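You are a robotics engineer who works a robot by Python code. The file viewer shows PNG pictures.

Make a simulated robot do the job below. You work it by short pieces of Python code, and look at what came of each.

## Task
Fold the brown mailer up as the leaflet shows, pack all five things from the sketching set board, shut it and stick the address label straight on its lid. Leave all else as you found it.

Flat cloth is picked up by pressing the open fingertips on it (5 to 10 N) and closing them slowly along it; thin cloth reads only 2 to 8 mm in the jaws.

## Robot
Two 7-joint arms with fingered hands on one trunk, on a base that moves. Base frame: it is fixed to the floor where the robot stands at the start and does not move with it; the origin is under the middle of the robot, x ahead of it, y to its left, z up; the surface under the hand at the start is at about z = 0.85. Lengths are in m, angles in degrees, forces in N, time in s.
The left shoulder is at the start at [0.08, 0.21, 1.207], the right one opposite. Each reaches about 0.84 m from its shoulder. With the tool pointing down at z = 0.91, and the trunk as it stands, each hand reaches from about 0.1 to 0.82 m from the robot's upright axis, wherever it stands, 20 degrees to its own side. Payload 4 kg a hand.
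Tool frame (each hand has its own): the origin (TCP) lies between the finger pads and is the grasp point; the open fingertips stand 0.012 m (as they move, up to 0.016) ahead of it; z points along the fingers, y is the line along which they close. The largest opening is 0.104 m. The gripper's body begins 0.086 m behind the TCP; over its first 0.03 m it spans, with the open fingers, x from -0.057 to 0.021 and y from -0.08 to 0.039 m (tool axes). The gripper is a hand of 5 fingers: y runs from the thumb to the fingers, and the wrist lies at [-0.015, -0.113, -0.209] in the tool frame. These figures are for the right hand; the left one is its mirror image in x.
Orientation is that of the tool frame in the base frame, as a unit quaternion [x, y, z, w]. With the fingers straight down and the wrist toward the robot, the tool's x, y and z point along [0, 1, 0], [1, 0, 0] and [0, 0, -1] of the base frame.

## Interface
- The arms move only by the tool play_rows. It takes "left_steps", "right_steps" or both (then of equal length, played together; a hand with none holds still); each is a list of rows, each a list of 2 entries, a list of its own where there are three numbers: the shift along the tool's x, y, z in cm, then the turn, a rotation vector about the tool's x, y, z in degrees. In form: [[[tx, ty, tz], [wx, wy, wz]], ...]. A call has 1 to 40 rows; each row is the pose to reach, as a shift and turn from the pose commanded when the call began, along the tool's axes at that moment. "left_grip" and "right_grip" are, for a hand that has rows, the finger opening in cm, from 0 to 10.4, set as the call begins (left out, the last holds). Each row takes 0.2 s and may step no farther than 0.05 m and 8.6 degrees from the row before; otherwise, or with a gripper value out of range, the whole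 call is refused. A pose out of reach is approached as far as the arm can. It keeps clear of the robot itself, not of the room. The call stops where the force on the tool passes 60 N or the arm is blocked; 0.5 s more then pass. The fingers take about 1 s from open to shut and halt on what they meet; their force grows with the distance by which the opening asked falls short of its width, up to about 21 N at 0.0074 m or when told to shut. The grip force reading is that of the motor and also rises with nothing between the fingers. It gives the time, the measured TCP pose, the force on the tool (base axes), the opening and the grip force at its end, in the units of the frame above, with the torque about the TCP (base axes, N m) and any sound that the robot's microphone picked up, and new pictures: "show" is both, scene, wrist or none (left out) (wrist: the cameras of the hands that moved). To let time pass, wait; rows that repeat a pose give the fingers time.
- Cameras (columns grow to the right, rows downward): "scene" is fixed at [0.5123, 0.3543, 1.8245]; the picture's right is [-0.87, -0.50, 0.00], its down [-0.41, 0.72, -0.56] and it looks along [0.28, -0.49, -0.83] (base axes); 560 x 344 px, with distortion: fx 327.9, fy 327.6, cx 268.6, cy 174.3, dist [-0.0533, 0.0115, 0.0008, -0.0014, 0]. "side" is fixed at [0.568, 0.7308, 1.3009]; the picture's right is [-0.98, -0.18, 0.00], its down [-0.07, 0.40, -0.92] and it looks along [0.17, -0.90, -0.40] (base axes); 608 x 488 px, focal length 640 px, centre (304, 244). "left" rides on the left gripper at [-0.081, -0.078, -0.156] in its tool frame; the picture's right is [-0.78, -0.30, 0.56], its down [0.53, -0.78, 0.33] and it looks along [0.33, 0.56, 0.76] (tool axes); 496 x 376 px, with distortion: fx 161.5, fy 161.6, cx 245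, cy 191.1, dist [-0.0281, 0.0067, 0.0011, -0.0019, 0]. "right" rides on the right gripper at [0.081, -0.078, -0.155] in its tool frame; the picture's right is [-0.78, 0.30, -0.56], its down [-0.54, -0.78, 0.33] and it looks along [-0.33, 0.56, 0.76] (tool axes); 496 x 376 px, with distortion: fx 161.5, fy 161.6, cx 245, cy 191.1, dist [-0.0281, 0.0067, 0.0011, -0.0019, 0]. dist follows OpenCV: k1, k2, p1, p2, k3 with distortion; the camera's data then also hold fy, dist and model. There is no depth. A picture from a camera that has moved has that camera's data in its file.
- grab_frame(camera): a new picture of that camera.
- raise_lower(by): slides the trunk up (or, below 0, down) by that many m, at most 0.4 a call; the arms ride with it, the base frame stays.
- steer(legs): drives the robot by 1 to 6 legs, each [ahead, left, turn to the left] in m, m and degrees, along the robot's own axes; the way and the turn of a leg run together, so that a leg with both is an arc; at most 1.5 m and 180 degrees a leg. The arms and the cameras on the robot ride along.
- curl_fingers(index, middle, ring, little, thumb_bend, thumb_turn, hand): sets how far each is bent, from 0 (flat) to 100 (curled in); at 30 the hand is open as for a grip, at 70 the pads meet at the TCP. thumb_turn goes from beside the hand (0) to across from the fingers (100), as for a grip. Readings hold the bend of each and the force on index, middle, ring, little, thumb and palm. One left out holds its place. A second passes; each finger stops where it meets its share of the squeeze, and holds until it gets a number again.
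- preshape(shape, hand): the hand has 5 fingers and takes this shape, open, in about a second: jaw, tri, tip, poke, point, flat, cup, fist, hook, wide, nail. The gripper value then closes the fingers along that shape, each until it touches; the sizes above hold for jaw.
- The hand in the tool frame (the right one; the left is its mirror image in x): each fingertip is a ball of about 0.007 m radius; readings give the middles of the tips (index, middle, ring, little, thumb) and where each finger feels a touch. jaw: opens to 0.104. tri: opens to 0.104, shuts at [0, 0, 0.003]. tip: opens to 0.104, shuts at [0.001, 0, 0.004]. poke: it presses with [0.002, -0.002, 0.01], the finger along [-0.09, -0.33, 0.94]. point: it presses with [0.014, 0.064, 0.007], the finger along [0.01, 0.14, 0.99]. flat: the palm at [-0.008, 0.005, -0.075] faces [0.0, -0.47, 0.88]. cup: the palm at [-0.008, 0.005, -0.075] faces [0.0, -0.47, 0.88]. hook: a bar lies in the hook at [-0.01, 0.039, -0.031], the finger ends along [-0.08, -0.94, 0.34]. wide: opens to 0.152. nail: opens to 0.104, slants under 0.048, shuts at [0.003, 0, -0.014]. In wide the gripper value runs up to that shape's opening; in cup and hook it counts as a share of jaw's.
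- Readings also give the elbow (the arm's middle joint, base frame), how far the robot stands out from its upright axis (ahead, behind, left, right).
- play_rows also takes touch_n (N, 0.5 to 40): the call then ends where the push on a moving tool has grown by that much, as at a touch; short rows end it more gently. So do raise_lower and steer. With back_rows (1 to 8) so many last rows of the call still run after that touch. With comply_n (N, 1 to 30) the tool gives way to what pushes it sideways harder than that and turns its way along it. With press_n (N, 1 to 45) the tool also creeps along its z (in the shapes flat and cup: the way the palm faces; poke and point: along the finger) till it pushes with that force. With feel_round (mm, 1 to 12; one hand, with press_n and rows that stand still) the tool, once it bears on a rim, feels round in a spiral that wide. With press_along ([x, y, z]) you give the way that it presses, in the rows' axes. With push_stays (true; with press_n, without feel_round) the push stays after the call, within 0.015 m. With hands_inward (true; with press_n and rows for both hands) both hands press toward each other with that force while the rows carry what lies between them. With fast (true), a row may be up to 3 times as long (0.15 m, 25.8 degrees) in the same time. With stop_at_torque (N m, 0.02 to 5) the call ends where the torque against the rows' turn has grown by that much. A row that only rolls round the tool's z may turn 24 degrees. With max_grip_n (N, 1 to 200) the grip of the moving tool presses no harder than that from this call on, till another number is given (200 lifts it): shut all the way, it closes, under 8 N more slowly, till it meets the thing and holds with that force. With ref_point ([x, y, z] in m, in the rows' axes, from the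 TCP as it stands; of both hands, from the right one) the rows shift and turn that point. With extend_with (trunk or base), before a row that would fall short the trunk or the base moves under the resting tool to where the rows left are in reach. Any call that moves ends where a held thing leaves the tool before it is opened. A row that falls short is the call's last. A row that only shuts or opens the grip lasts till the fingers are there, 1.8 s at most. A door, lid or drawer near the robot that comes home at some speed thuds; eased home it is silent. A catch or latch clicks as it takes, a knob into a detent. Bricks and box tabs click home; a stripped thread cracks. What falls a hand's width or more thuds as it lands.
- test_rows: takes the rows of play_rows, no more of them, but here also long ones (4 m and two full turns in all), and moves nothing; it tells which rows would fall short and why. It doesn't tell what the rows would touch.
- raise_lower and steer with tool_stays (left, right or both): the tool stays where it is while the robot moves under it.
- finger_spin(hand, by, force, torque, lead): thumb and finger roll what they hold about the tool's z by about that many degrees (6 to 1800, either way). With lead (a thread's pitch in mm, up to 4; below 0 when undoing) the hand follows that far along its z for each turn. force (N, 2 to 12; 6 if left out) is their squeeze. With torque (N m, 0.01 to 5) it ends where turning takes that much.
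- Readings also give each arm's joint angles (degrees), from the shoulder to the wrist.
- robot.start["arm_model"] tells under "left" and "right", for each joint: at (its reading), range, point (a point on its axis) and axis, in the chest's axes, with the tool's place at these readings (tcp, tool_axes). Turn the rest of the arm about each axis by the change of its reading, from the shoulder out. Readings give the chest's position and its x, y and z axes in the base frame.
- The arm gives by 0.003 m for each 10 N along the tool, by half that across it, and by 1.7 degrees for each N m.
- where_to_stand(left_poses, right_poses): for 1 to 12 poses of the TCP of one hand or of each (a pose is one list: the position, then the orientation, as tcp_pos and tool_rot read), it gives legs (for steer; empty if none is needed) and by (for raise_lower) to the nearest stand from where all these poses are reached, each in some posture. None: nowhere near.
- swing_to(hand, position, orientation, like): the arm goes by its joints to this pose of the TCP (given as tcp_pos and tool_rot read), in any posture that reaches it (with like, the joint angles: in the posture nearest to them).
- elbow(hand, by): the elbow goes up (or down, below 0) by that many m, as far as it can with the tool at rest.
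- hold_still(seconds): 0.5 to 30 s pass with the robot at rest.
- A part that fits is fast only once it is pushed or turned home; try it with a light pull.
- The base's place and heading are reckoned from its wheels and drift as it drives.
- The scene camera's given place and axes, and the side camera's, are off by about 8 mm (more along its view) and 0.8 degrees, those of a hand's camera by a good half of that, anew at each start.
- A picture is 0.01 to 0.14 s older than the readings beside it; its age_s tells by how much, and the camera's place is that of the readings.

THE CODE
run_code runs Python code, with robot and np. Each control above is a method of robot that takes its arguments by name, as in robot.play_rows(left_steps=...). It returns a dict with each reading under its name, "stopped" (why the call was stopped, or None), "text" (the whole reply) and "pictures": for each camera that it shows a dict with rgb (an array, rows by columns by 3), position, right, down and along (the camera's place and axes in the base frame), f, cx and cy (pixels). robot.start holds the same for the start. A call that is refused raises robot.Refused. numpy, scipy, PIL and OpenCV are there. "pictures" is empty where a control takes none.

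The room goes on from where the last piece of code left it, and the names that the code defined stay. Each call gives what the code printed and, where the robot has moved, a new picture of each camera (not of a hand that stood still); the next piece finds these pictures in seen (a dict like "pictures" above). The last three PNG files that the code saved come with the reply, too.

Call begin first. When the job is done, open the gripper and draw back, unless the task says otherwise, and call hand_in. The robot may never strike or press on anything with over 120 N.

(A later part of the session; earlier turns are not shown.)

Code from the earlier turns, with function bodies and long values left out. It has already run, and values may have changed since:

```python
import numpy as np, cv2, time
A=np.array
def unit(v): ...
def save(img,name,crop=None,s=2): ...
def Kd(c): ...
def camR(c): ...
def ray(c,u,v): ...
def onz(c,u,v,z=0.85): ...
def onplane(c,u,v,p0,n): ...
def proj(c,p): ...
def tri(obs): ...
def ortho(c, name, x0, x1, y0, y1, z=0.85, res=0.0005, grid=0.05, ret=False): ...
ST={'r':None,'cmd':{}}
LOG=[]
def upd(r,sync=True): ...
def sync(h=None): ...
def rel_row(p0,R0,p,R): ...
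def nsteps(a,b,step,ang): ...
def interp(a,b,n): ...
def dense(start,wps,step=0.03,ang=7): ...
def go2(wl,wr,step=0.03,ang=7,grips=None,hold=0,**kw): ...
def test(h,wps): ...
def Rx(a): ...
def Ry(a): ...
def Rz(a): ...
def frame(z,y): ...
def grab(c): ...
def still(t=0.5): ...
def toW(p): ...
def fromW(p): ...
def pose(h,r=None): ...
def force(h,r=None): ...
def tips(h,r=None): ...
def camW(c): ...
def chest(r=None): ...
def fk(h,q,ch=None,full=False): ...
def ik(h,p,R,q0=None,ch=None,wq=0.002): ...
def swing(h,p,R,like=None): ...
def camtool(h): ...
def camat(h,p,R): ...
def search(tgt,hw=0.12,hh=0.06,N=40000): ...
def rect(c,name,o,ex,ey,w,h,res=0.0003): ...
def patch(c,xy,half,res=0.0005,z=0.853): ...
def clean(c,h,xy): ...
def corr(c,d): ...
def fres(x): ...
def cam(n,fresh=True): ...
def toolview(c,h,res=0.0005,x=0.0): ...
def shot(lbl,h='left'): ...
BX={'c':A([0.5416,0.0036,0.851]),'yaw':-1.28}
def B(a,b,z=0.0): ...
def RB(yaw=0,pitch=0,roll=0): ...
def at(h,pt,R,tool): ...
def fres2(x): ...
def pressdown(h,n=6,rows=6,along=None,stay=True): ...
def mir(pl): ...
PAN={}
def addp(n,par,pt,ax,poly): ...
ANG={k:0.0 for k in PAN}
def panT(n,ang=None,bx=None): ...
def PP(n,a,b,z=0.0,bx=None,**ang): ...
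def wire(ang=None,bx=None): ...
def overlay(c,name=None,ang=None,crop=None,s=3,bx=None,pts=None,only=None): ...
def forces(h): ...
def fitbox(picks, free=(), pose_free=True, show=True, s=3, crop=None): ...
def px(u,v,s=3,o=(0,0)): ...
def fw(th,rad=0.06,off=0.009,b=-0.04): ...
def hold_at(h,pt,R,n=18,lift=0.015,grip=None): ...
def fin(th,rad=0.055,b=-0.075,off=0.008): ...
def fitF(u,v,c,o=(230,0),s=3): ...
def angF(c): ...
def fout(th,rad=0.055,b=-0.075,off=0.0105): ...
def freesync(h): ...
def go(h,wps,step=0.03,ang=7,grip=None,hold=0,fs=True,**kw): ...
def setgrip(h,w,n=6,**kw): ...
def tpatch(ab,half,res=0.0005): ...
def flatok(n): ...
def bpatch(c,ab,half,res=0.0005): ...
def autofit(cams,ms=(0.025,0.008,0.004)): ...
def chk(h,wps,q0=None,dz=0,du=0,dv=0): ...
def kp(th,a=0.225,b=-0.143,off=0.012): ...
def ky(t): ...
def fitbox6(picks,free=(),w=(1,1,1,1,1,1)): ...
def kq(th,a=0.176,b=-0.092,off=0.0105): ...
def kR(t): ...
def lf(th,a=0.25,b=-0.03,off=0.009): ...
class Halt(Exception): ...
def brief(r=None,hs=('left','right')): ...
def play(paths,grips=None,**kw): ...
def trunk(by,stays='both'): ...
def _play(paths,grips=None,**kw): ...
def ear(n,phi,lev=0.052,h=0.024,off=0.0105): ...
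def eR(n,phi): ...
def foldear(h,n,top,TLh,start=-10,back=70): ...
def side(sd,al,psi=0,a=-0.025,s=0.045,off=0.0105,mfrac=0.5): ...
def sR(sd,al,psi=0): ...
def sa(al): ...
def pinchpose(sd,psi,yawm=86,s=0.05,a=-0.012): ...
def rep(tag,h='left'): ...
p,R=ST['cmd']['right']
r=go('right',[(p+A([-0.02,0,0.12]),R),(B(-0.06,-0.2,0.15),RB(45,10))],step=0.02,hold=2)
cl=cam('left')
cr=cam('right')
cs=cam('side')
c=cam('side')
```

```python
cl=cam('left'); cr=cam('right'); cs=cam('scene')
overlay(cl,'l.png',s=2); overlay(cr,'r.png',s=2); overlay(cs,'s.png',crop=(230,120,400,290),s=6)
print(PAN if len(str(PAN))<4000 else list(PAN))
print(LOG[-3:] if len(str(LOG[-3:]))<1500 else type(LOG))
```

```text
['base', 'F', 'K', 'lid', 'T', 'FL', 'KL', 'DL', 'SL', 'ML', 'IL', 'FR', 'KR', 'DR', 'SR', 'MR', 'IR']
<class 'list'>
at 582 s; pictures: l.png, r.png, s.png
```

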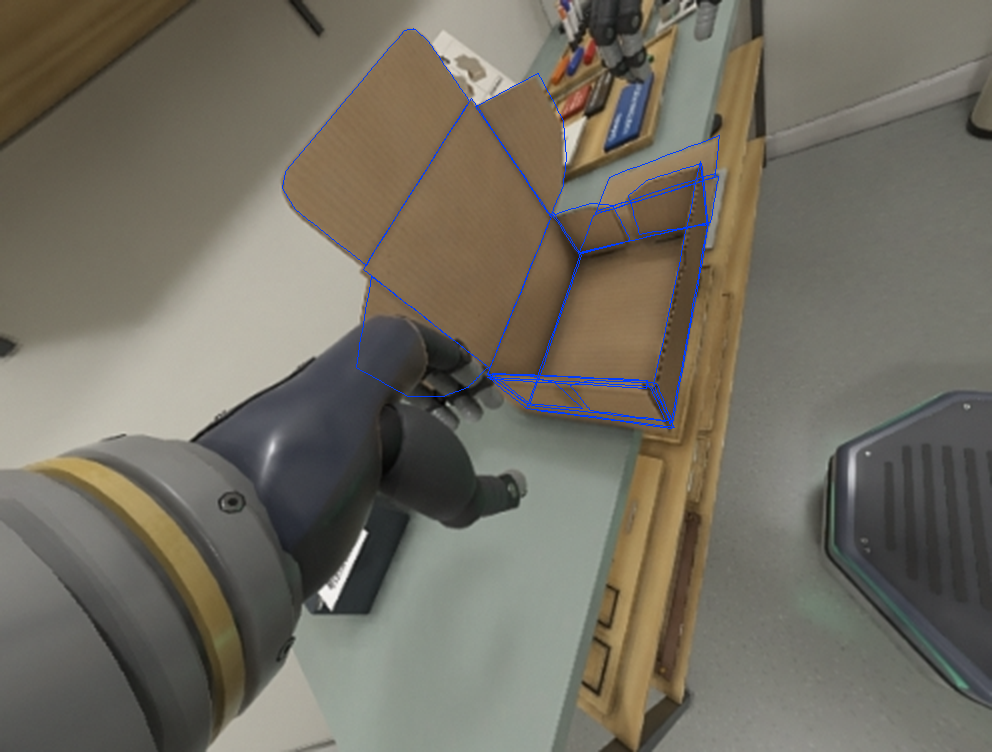

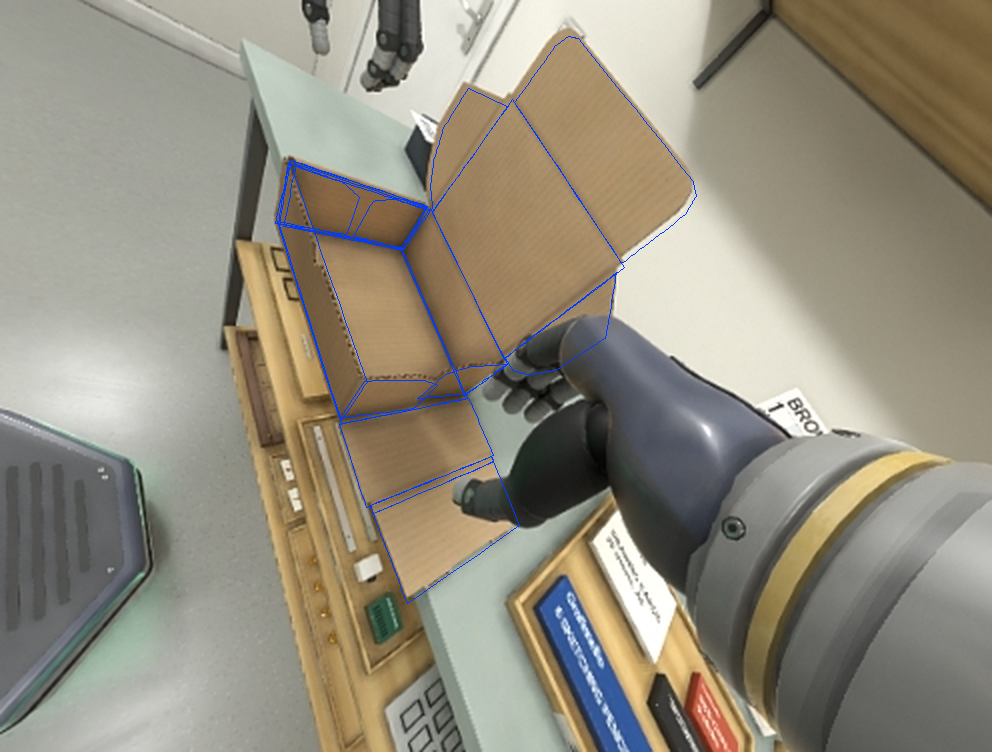

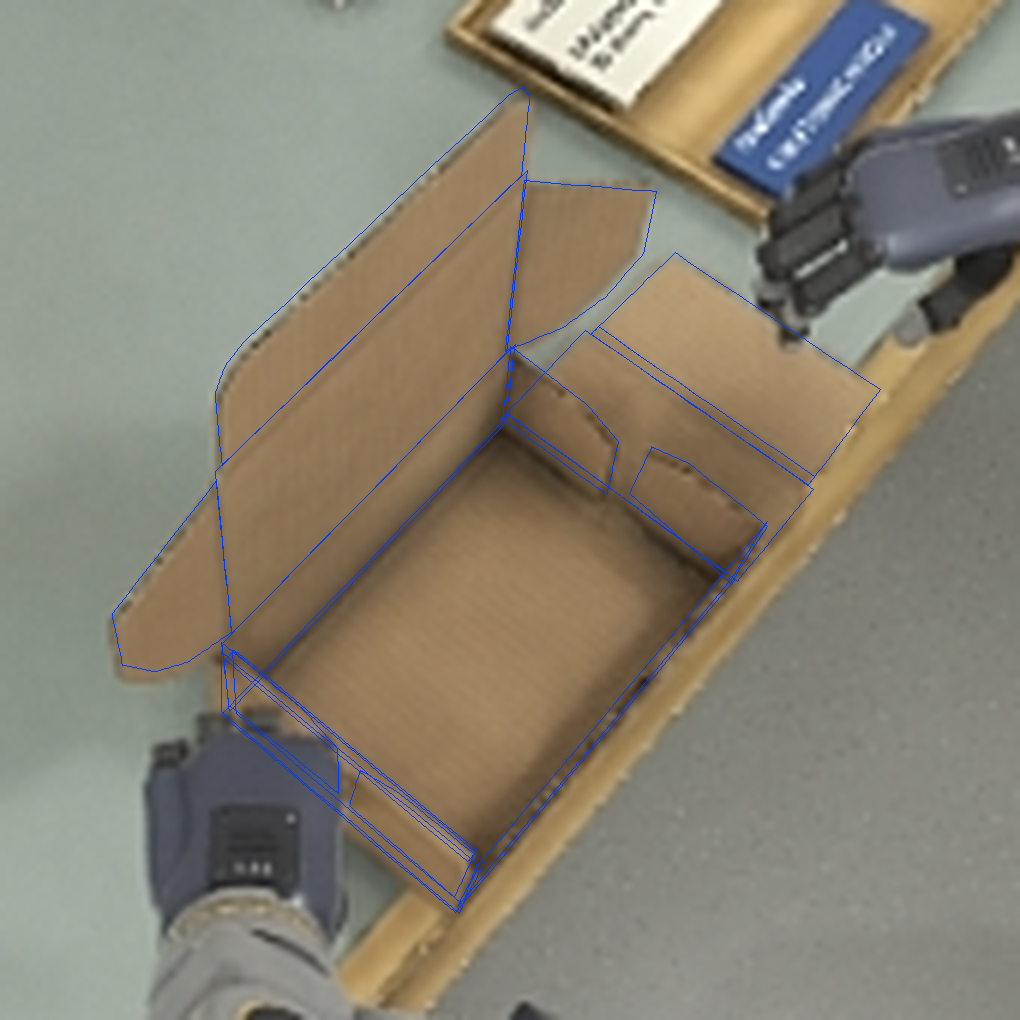

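```python
go('left',[(B(-0.02,0.12,0.15),RB(-60,0)),(B(-0.003,0.046,0.13),RB(-68))],grip=5)
go('left',[(B(-0.003,0.046,0.022),RB(-68))],step=0.02)
go('left',[(B(-0.003,0.046,0.008),RB(-68))],step=0.004,touch_n=4)
pressdown('left',20,8)
brief(hs=('left',))
go('right',[(B(-0.13,-0.2,0.12),RB(15,20))])
upd(robot.preshape(shape='point',hand='right'))
upd(robot.curl_fingers(index=0,middle=100,ring=100,little=100,thumb_bend=100,thumb_turn=100,hand='right'))
LP=A(ST['r']['right_fingertips'][0]); print(LP, ST['r']['right_fingertips'])
def dr(al,lid=0,a=0.235,lev=0.05,off=0.008): return PP('DR',a,-(0.112+lev),off,DR=al,lid=lid)
for al in (39,20,0,-20): print(al,(dr(al)-BX['c']).round(3))
R=RB(5,24)
chk('right',[at('right',dr(al),R,LP) for al in (60,39,0,-25)])
brief()
```

```text
!! left off by 0.005 | stopped in row 4 (left hand): the force on the tool changed by as much as was asked; the c
left p [0.4813 0.0597 0.864 ] F [-2.4  0.6 17.3] w 0.0496 ff [3.7, 3.2, 0.1, 0.0, 12.1, 0.0] q [6, 18, -17, 74, 37, -72, -62] touch [[0.485, 0.024, 0.852], [0.502, 0.034, 0.852], [0.463, 0.092, 0.852]]
[ 0.0123  0.095  -0.0226] [[0.0123, 0.095, -0.0226], [-0.0107, -0.0073, -0.0577], [-0.0245, -0.0095, -0.0632], [-0.0368, -0.0104, -0.0671], [0.0119, 0.0356, -0.0336]]
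39 [ 0.052 -0.144  0.157]
20 [ 0.065 -0.155  0.156]
0 [ 0.081 -0.161  0.155]
-20 [ 0.099 -0.161  0.154]
r [ 0.453 -0.135  0.952] err 0.0000 0.0 [ 30. -20. -31. 110.   1. -33. -13.] elb [-0.03 -0.16  1.06] wr [ 0.27 -0.17  1.1 ]
r [ 0.462 -0.151  0.951] err 0.0000 0.0 [ 30. -18. -28. 109.   6. -34. -16.] elb [-0.02 -0.16  1.06] wr [ 0.28 -0.18  1.1 ]
r [ 0.491 -0.168  0.949] err 0.0000 0.0 [ 30. -11. -28. 105.   9. -35. -16.] elb [ 0.01 -0.18  1.05] wr [ 0.3  -0.2   1.09]
r [ 0.513 -0.167  0.948] err 0.0000 0.0 [ 30.  -6. -30. 101.   7. -36. -11.] elb [ 0.03 -0.19  1.04] wr [ 0.33 -0.2   1.09]
left p [0.4815 0.0596 0.8637] F [-2.   0.6 19.5] w 0.0494 ff [7.4, 4.7, 0.0, 0.0, 6.9, 0.0] q [6, 18, -17, 74, 38, -72, -62] touch [[0.486, 0.025, 0.852], [0.502, 0.033, 0.852], [0.465, 0.091, 0.851]]
right p [ 0.3562 -0.1875  0.9713] F [-0.1 -0.1 -0.1] w 0.0447 ff [0.0, 0.0, 0.0, 0.1, 0.0, 0.1] q [16, -34, 2, 126, 42, -46, -50] touch []
at 594 s; pictures: scene, right, left, side
```

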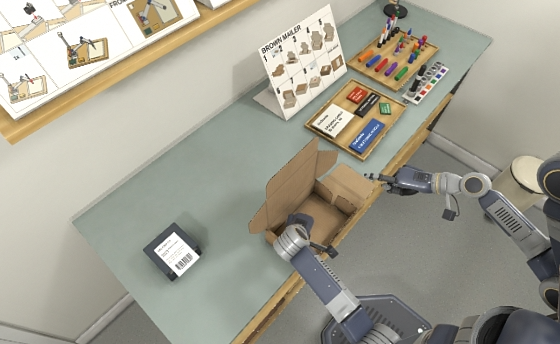

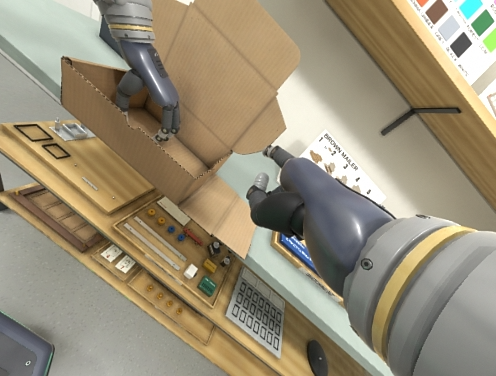

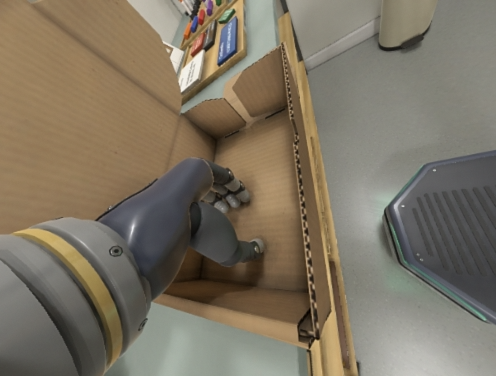

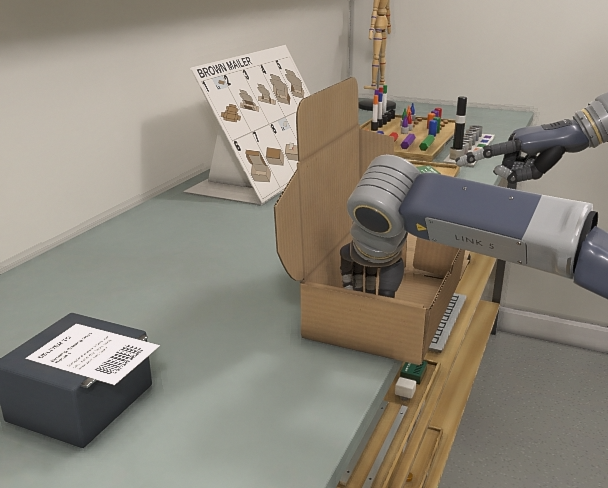

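```python
R=RB(5,24)
go('right',[at('right',dr(39)+A([-0.05,0.003,0]),R,LP),at('right',dr(50),R,LP)])
for al in (35,20,5,-10):
    go('right',[at('right',dr(al),R,LP)],step=0.006,hold=2); rep('DR%d'%al,'right')
overlay(cam('left'),'l.png',s=2); overlay(cam('right'),'r.png',s=2); overlay(cam('side'),'s.png',s=2)
```

```text
DR35 0.0458 [-0.1  0.4  0. ] [0.0, 0.0, 0.1, 0.0, 0.0, 0.1] idx [ 0.052 -0.148  0.159] thumb [-0.006 -0.153  0.142]
DR20 0.0451 [-0.8  0.5  0. ] [0.5, 0.0, 0.0, 0.1, 0.0, 0.0] idx [ 0.063 -0.157  0.158] thumb [ 0.005 -0.161  0.141]
DR5 0.0443 [-0.8  0.1  0.2] [0.7, 0.0, 0.1, 0.0, 0.0, 0.0] idx [ 0.074 -0.167  0.156] thumb [ 0.016 -0.165  0.143]
DR-10 0.0462 [-0.9  0.3 -0.2] [0.8, 0.1, 0.0, 0.1, 0.1, 0.0] idx [ 0.087 -0.154  0.16 ] thumb [ 0.029 -0.167  0.141]
at 603 s; pictures: scene, right, side, l.png, r.png, s.png
```

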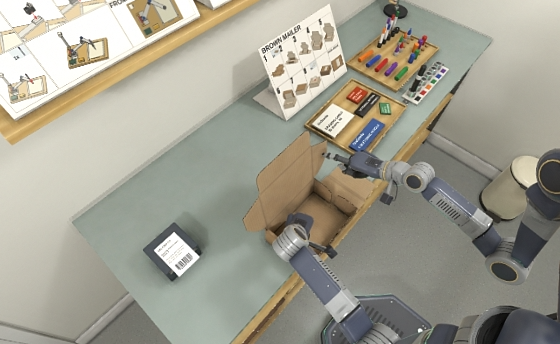

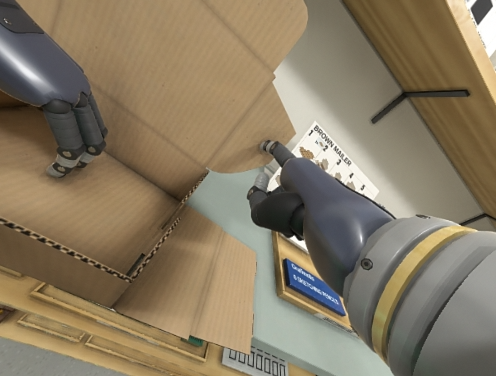

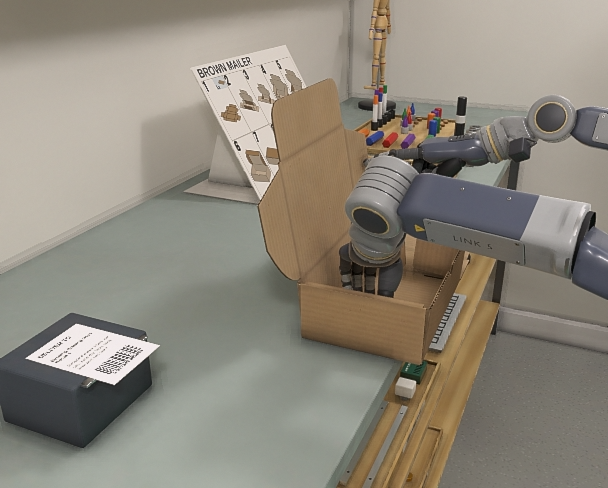

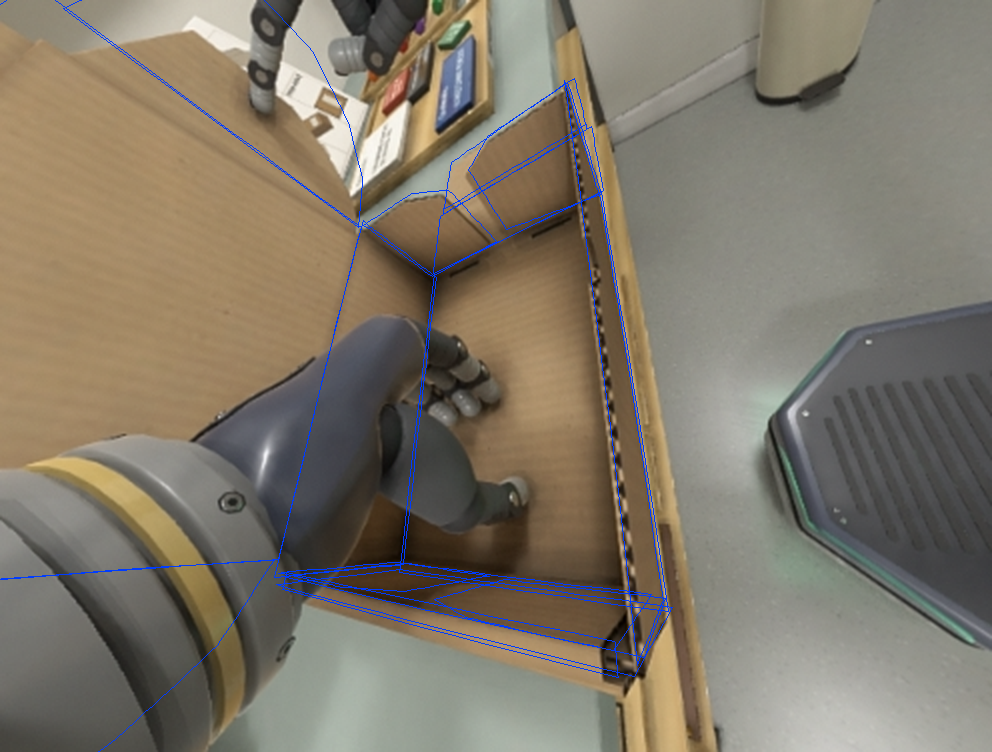

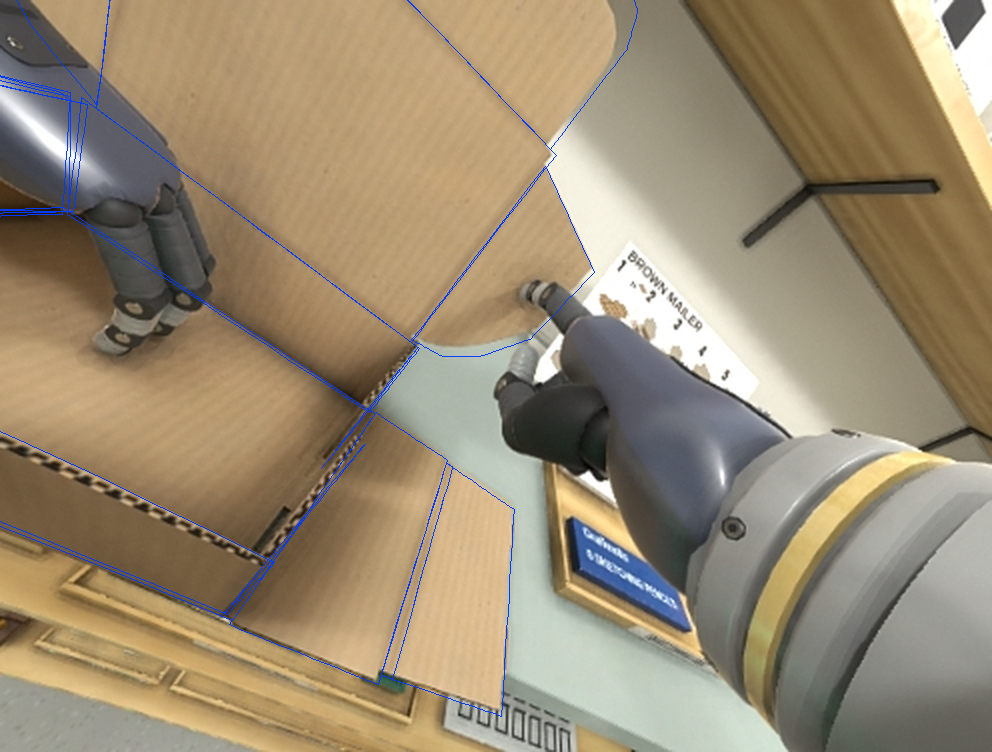

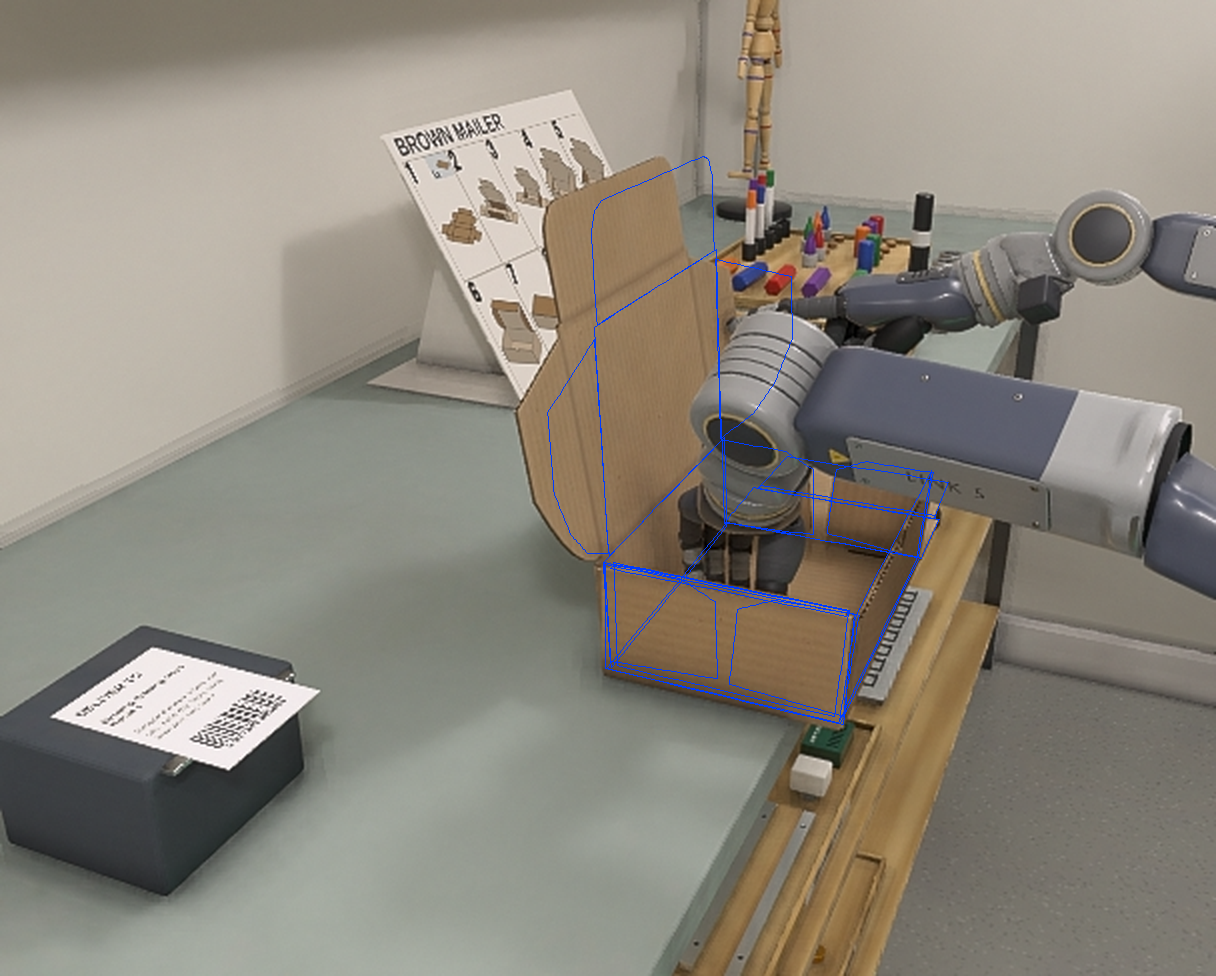

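```python
R=RB(5,24)
for al,ld in ((-5,-11),(-14,-14),(-22,-17)):
    go('right',[at('right',dr(al,ld,lev=0.047),R,LP)],step=0.006,hold=2); rep('DR%d'%al,'right')
c1=cam('side'); c2=cam('left')
go('right',[at('right',dr(0,-8,lev=0.047),R,LP),at('right',dr(39)+A([-0.04,0.0,0]),R,LP)],step=0.012)
overlay(c1,'s0.png',ang={'lid':-17,'DR':-22},s=2,crop=(200,50,500,380))
overlay(cam('left'),'l.png',ang={'lid':-3,'DR':0},s=2);  overlay(cam('side'),'s.png',ang={'lid':-3,'DR':0},s=2,crop=(200,50,500,380))
```

```text
DR-5 0.0478 [-0.9 -0.5  0.1] [1.3, 0.1, 0.0, 0.1, 0.0, 0.0] idx [ 0.097 -0.153  0.16 ] thumb [ 0.039 -0.164  0.14 ]
DR-14 0.0475 [-1.  -1.   0.4] [1.5, 0.1, 0.0, 0.1, 0.0, 0.1] idx [ 0.108 -0.154  0.158] thumb [ 0.05  -0.164  0.138]
DR-22 0.0465 [-1.7 -1.5 -0.1] [1.5, 0.1, 0.0, 0.0, 0.0, 0.0] idx [ 0.119 -0.155  0.154] thumb [ 0.06  -0.164  0.136]
at 609 s; pictures: scene, right, side, s0.png, l.png, s.png
```

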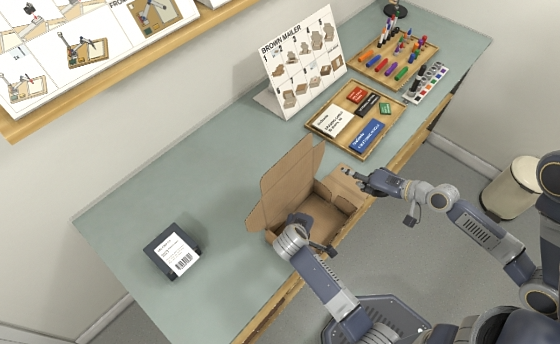

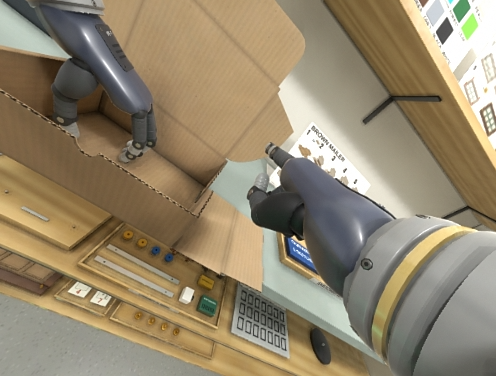

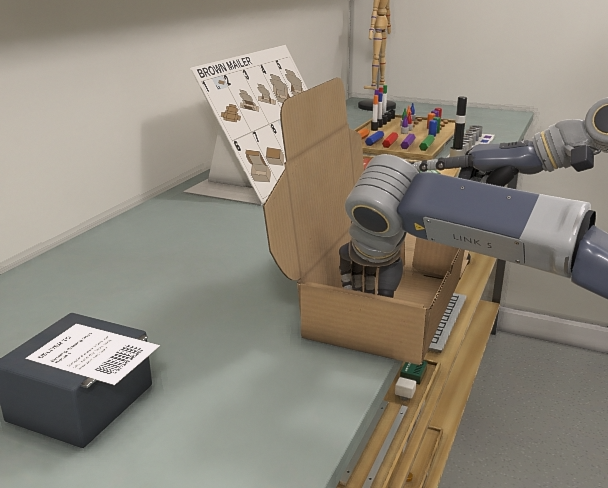

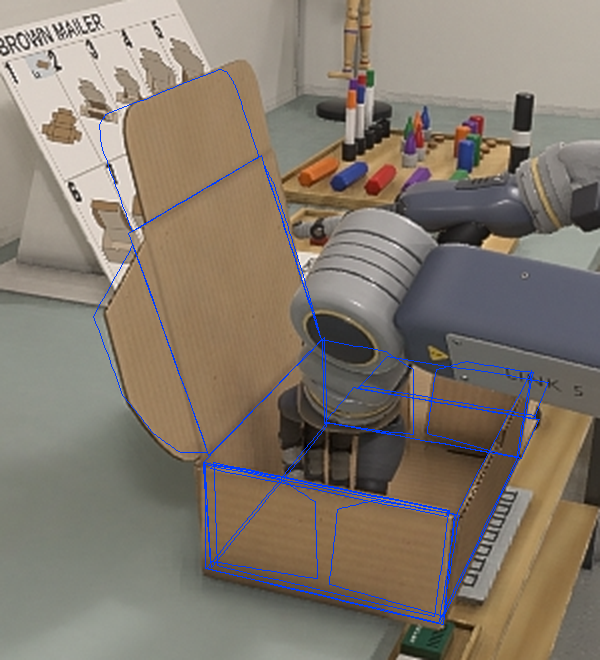

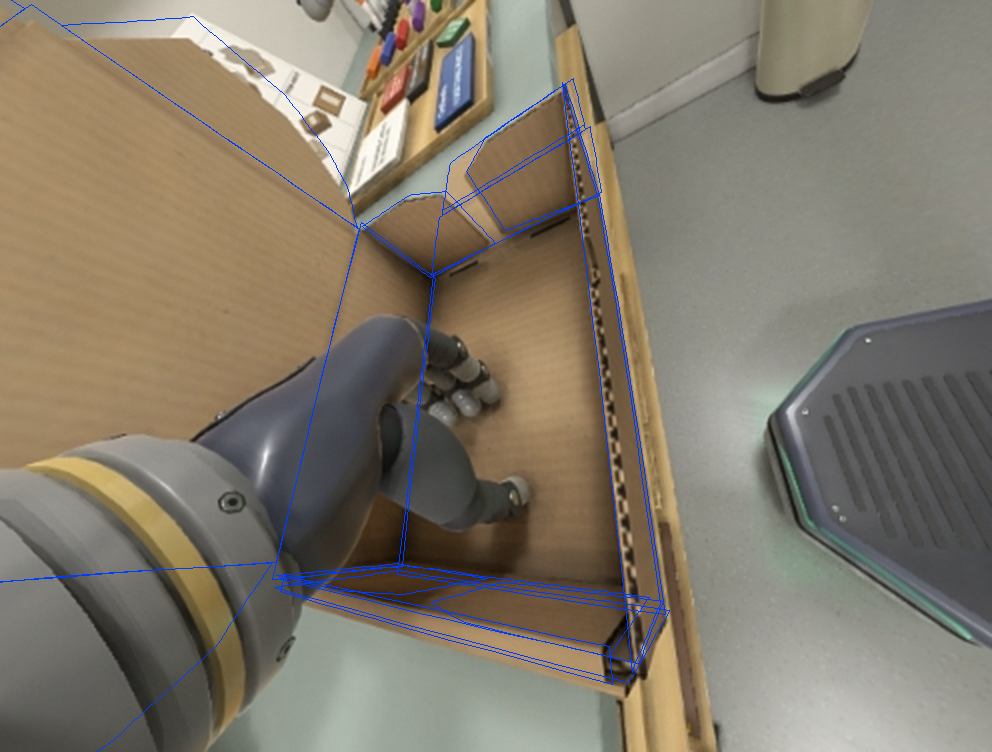

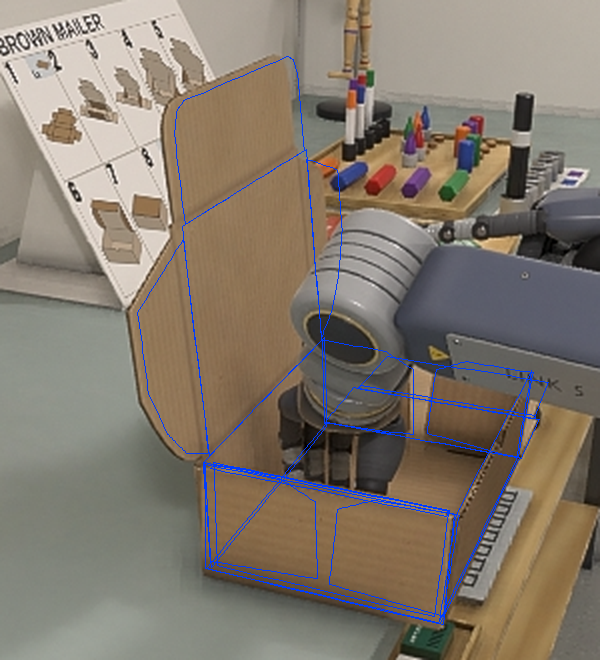

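```python
ANG.update(lid=-5,DR=-8,KR=89)
sd='R'; h='right'
R=sR(sd,0)
w=[at(h,side(sd,0,a=-0.11,off=-0.10),R,LP),at(h,side(sd,0,a=-0.11,off=0.026),R,LP),at(h,side(sd,0,a=-0.061,off=0.026),R,LP)]
path=[at(h,side(sd,al,a=sa(al)),sR(sd,al),LP) for al in range(0,91,10)]
chk(h,w+path)
go(h,[at(h,B(-0.08,-0.19,0.15),RB(15,24),LP),w[0]])
c=cam('right')
pts=[A([0.439,v,0.8505]) for v in np.arange(-0.35,-0.05,0.02)]
overlay(c,'r.png',s=2,pts=pts); brief()
```

```text
r [ 0.317 -0.292  0.894] err 0.0000 0.0 [ 15. -19.  36.  98.  73. -79. -93.] elb [-0.03 -0.17  1.06] wr [ 0.16 -0.4   1.04]
r [ 0.317 -0.292  0.768] err 0.0000 0.0 [  15.  -11.   37.   68.   74.  -73. -116.] elb [ 0.01 -0.18  1.05] wr [ 0.16 -0.4   0.91]
r [ 0.366 -0.291  0.768] err 0.0000 0.0 [  13.   -5.   36.   65.   71.  -70. -113.] elb [ 0.04 -0.19  1.04] wr [ 0.21 -0.4   0.91]
r [ 0.366 -0.291  0.784] err 0.0000 0.0 [  13.   -7.   35.   69.   71.  -70. -109.] elb [ 0.03 -0.19  1.04] wr [ 0.21 -0.4   0.93]
r [ 0.366 -0.291  0.806] err 0.0000 0.0 [  12.   -8.   34.   75.   71.  -70. -105.] elb [ 0.02 -0.19  1.04] wr [ 0.21 -0.4   0.95]
r [ 0.378 -0.286  0.829] err 0.0000 0.0 [ 12.  -9.  33.  80.  70. -70. -99.] elb [ 0.02 -0.19  1.04] wr [ 0.22 -0.4   0.97]
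r [ 0.4   -0.292  0.854] err 0.0000 0.0 [ 15.   3.  34.  78.  56. -86. -99.] elb [ 0.08 -0.2   1.04] wr [ 0.28 -0.43  1.01]
r [ 0.428 -0.294  0.878] err 0.0000 0.0 [  20.   17.   29.   71.   45.  -99. -102.] elb [ 0.15 -0.23  1.05] wr [ 0.35 -0.45  1.04]
r [ 0.449 -0.288  0.901] err 0.0000 0.0 [  21.   27.   22.   64.   38. -107. -106.] elb [ 0.19 -0.25  1.06] wr [ 0.42 -0.45  1.08]
r [ 0.46  -0.274  0.919] err 0.0000 0.0 [  19.   31.   19.   63.   36. -111. -107.] elb [ 0.21 -0.25  1.07] wr [ 0.45 -0.43  1.1 ]
r [ 0.459 -0.255  0.932] err 0.0000 0.0 [  16.   29.   19.   68.   37. -111. -102.] elb [ 0.2  -0.24  1.07] wr [ 0.45 -0.4   1.12]
r [ 0.459 -0.234  0.941] err 0.0000 0.0 [  12.   27.   18.   72.   38. -111.  -98.] elb [ 0.2  -0.23  1.06] wr [ 0.45 -0.38  1.13]
r [ 0.459 -0.212  0.946] err 0.0000 0.0 [   9.   26.   18.   76.   38. -110.  -94.] elb [ 0.19 -0.22  1.06] wr [ 0.45 -0.35  1.14]
left p [0.4813 0.0597 0.8651] F [ 1.7  0.8 18.5] w 0.0497 ff [7.2, 0.0, 0.0, 0.1, 12.0, 0.0] q [6, 18, -17, 73, 38, -72, -62] touch [[0.486, 0.024, 0.852], [0.465, 0.092, 0.853]]
right p [ 0.3182 -0.2924  0.8928] F [-0.5  0.7 -0.6] w 0.0481 ff [0.0, 0.0, 0.0, 0.0, 0.0, 0.1] q [-9, -28, 46, 98, 85, -66, -91] touch []
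at 611 s; pictures: scene, right, side, r.png
```

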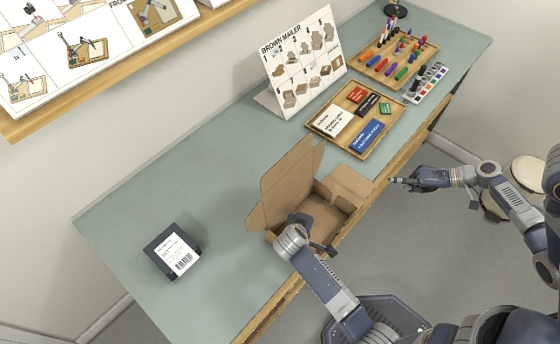

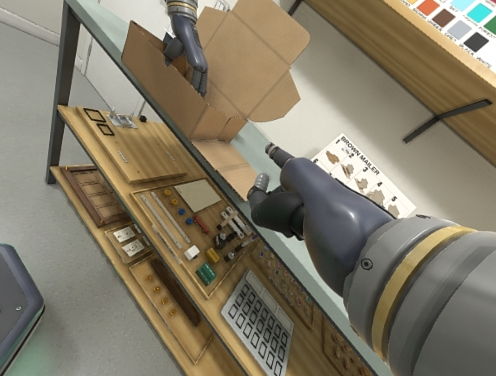

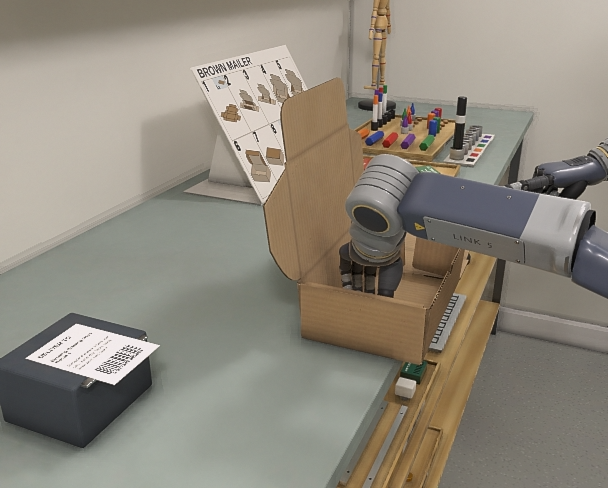

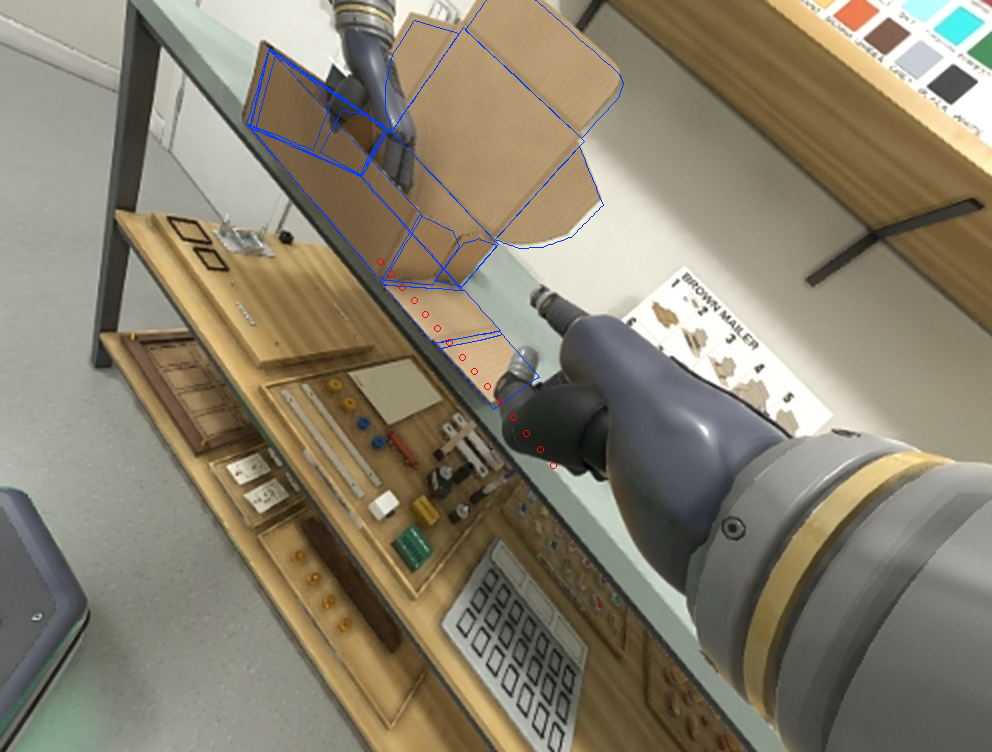

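```python
go(h,[w[1]],step=0.02)
go(h,[w[2]],step=0.008,touch_n=3)
rep('under',h)
for als in ([0,5,10,15,20],[25,30,35,40,45,50,55]):
    go(h,[at(h,side(sd,al,a=sa(al)),sR(sd,al),LP) for al in als],step=0.008,ang=4,hold=2); rep('al%d'%als[-1],h)
overlay(cam('left'),'l.png',ang={'SR':55},s=2); overlay(cam('right'),'r.png',ang={'SR':55},s=2); brief()
```

```text
!! right off by 0.002 | stopped in row 7 (right hand): the force on the tool changed by as much as was asked; the 
under 0.0487 [-0.4 -0.9  0.7] [1.0, 0.0, 0.1, 0.0, 0.1, 0.0] idx [-0.061 -0.252 -0.019] thumb [-0.113 -0.283 -0.041]
al20 0.0442 [ 0.2 -0.4 -0.7] [0.7, 0.0, 0.0, 0.1, 0.0, 0.0] idx [-0.054 -0.246  0.033] thumb [-0.101 -0.281  0.02 ]
al55 0.0482 [-0.2 -0.9 -0.3] [0.8, 0.0, 0.1, 0.1, 0.1, 0.0] idx [-0.022 -0.204  0.106] thumb [-0.037 -0.265  0.099]
left p [0.4816 0.0595 0.865 ] F [ 0.1  0.2 20. ] w 0.0497 ff [8.1, 0.0, 0.0, 0.0, 12.0, 0.1] q [6, 18, -17, 74, 38, -72, -62] touch [[0.486, 0.025, 0.853], [0.464, 0.092, 0.853]]
right p [ 0.4583 -0.2819  0.912 ] F [-0.2 -0.9 -0.3] w 0.0482 ff [0.8, 0.0, 0.1, 0.1, 0.1, 0.0] q [8, 35, 44, 61, 19, -115, -117] touch [[0.464, -0.183, 0.961]]
at 625 s; pictures: scene, right, side, l.png, r.png
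```

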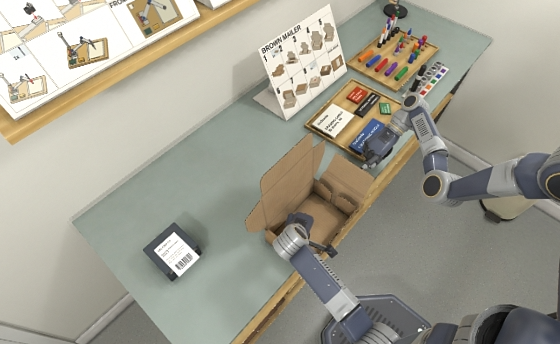

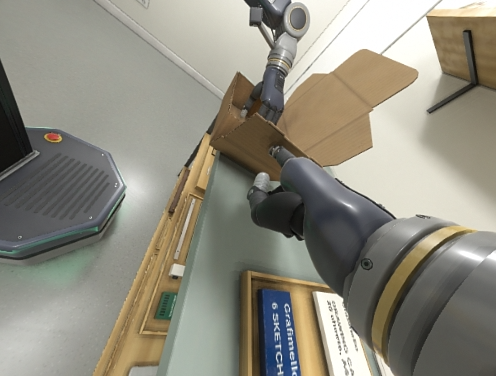

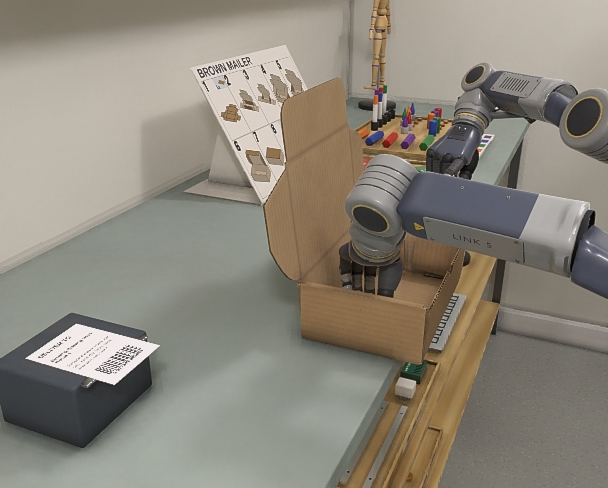

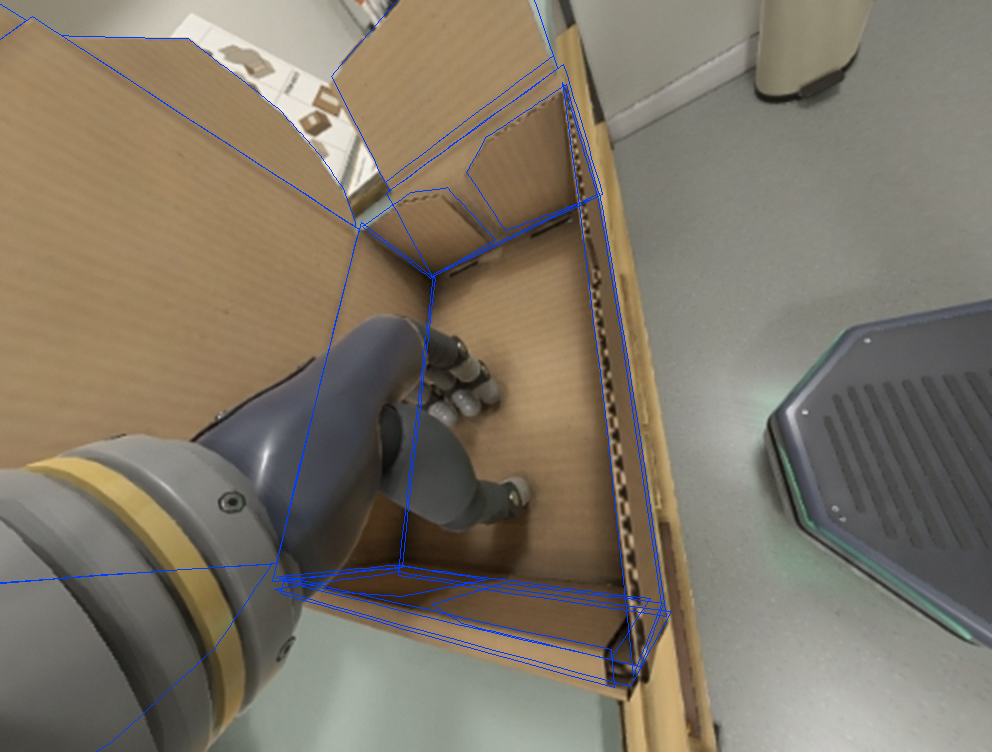

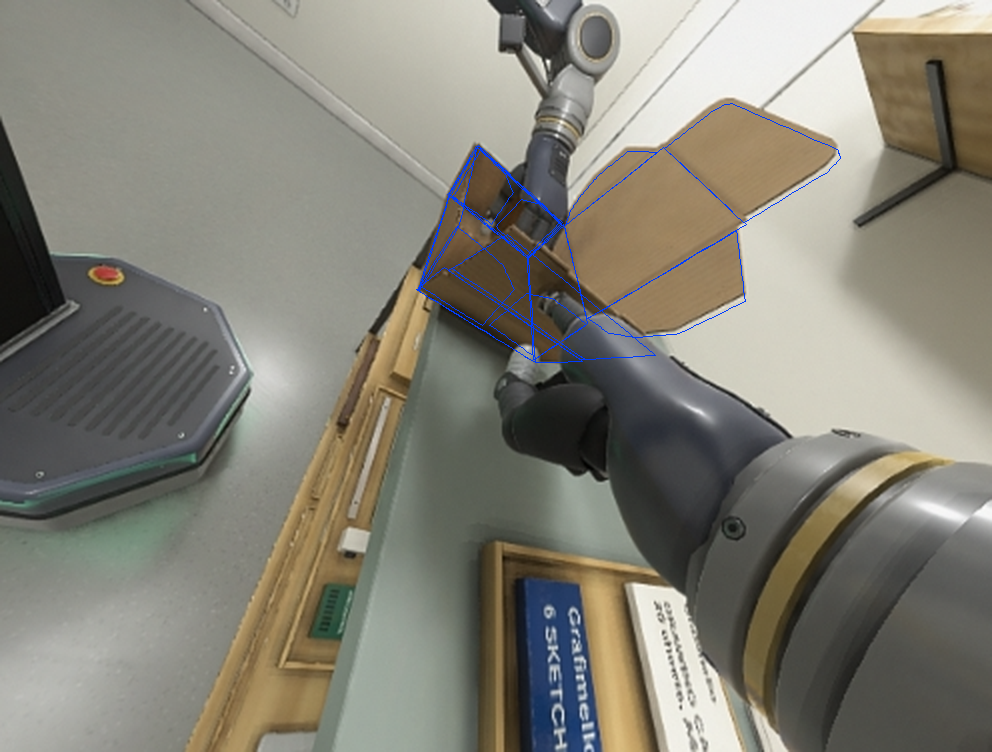

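```python
go(h,[at(h,side(sd,al,a=sa(al)),RB(76,8),LP) for al in (60,65,70,75,80,85,90)],step=0.008,ang=4,hold=2); rep('al90',h)
RR=RB(76,8)
def ps(psi): return at(h,side(sd,90,psi,a=-0.025,s=np.interp(psi,[0,110],[0.045,0.036])),RR,LP)
go(h,[ps(p) for p in range(5,46,5)],step=0.008,hold=2); rep('psi45',h)
an={'SR':90,'MR':22,'IR':23}
overlay(cam('left'),'l.png',ang=an,s=2); overlay(cam('right'),'r.png',ang=an,s=2); brief()
```

```text
al90 0.0418 [-0.1 -0.5  0.4] [0.6, 0.1, 0.0, 0.0, 0.0, 0.0] idx [-0.026 -0.139  0.125] thumb [-0.04  -0.193  0.131]
psi45 0.0415 [ 0.6 -1.6  1.8] [3.0, 0.0, 0.1, 0.1, 0.0, 0.0] idx [-0.031 -0.102  0.116] thumb [-0.04  -0.159  0.122]
left p [0.4815 0.0596 0.865 ] F [ 0.3  0.2 19.8] w 0.0497 ff [8.1, 0.1, 0.0, 0.1, 11.9, 0.0] q [6, 18, -17, 74, 38, -72, -62] touch [[0.485, 0.024, 0.853], [0.464, 0.093, 0.853]]
right p [ 0.4512 -0.1781  0.9372] F [ 0.6 -1.6  1.8] w 0.0415 ff [3.0, 0.0, 0.1, 0.1, 0.0, 0.0] q [-16, 25, 47, 82, 28, -109, -95] touch [[0.452, -0.082, 0.969]]
at 631 s; pictures: scene, right, side, l.png, r.png
```

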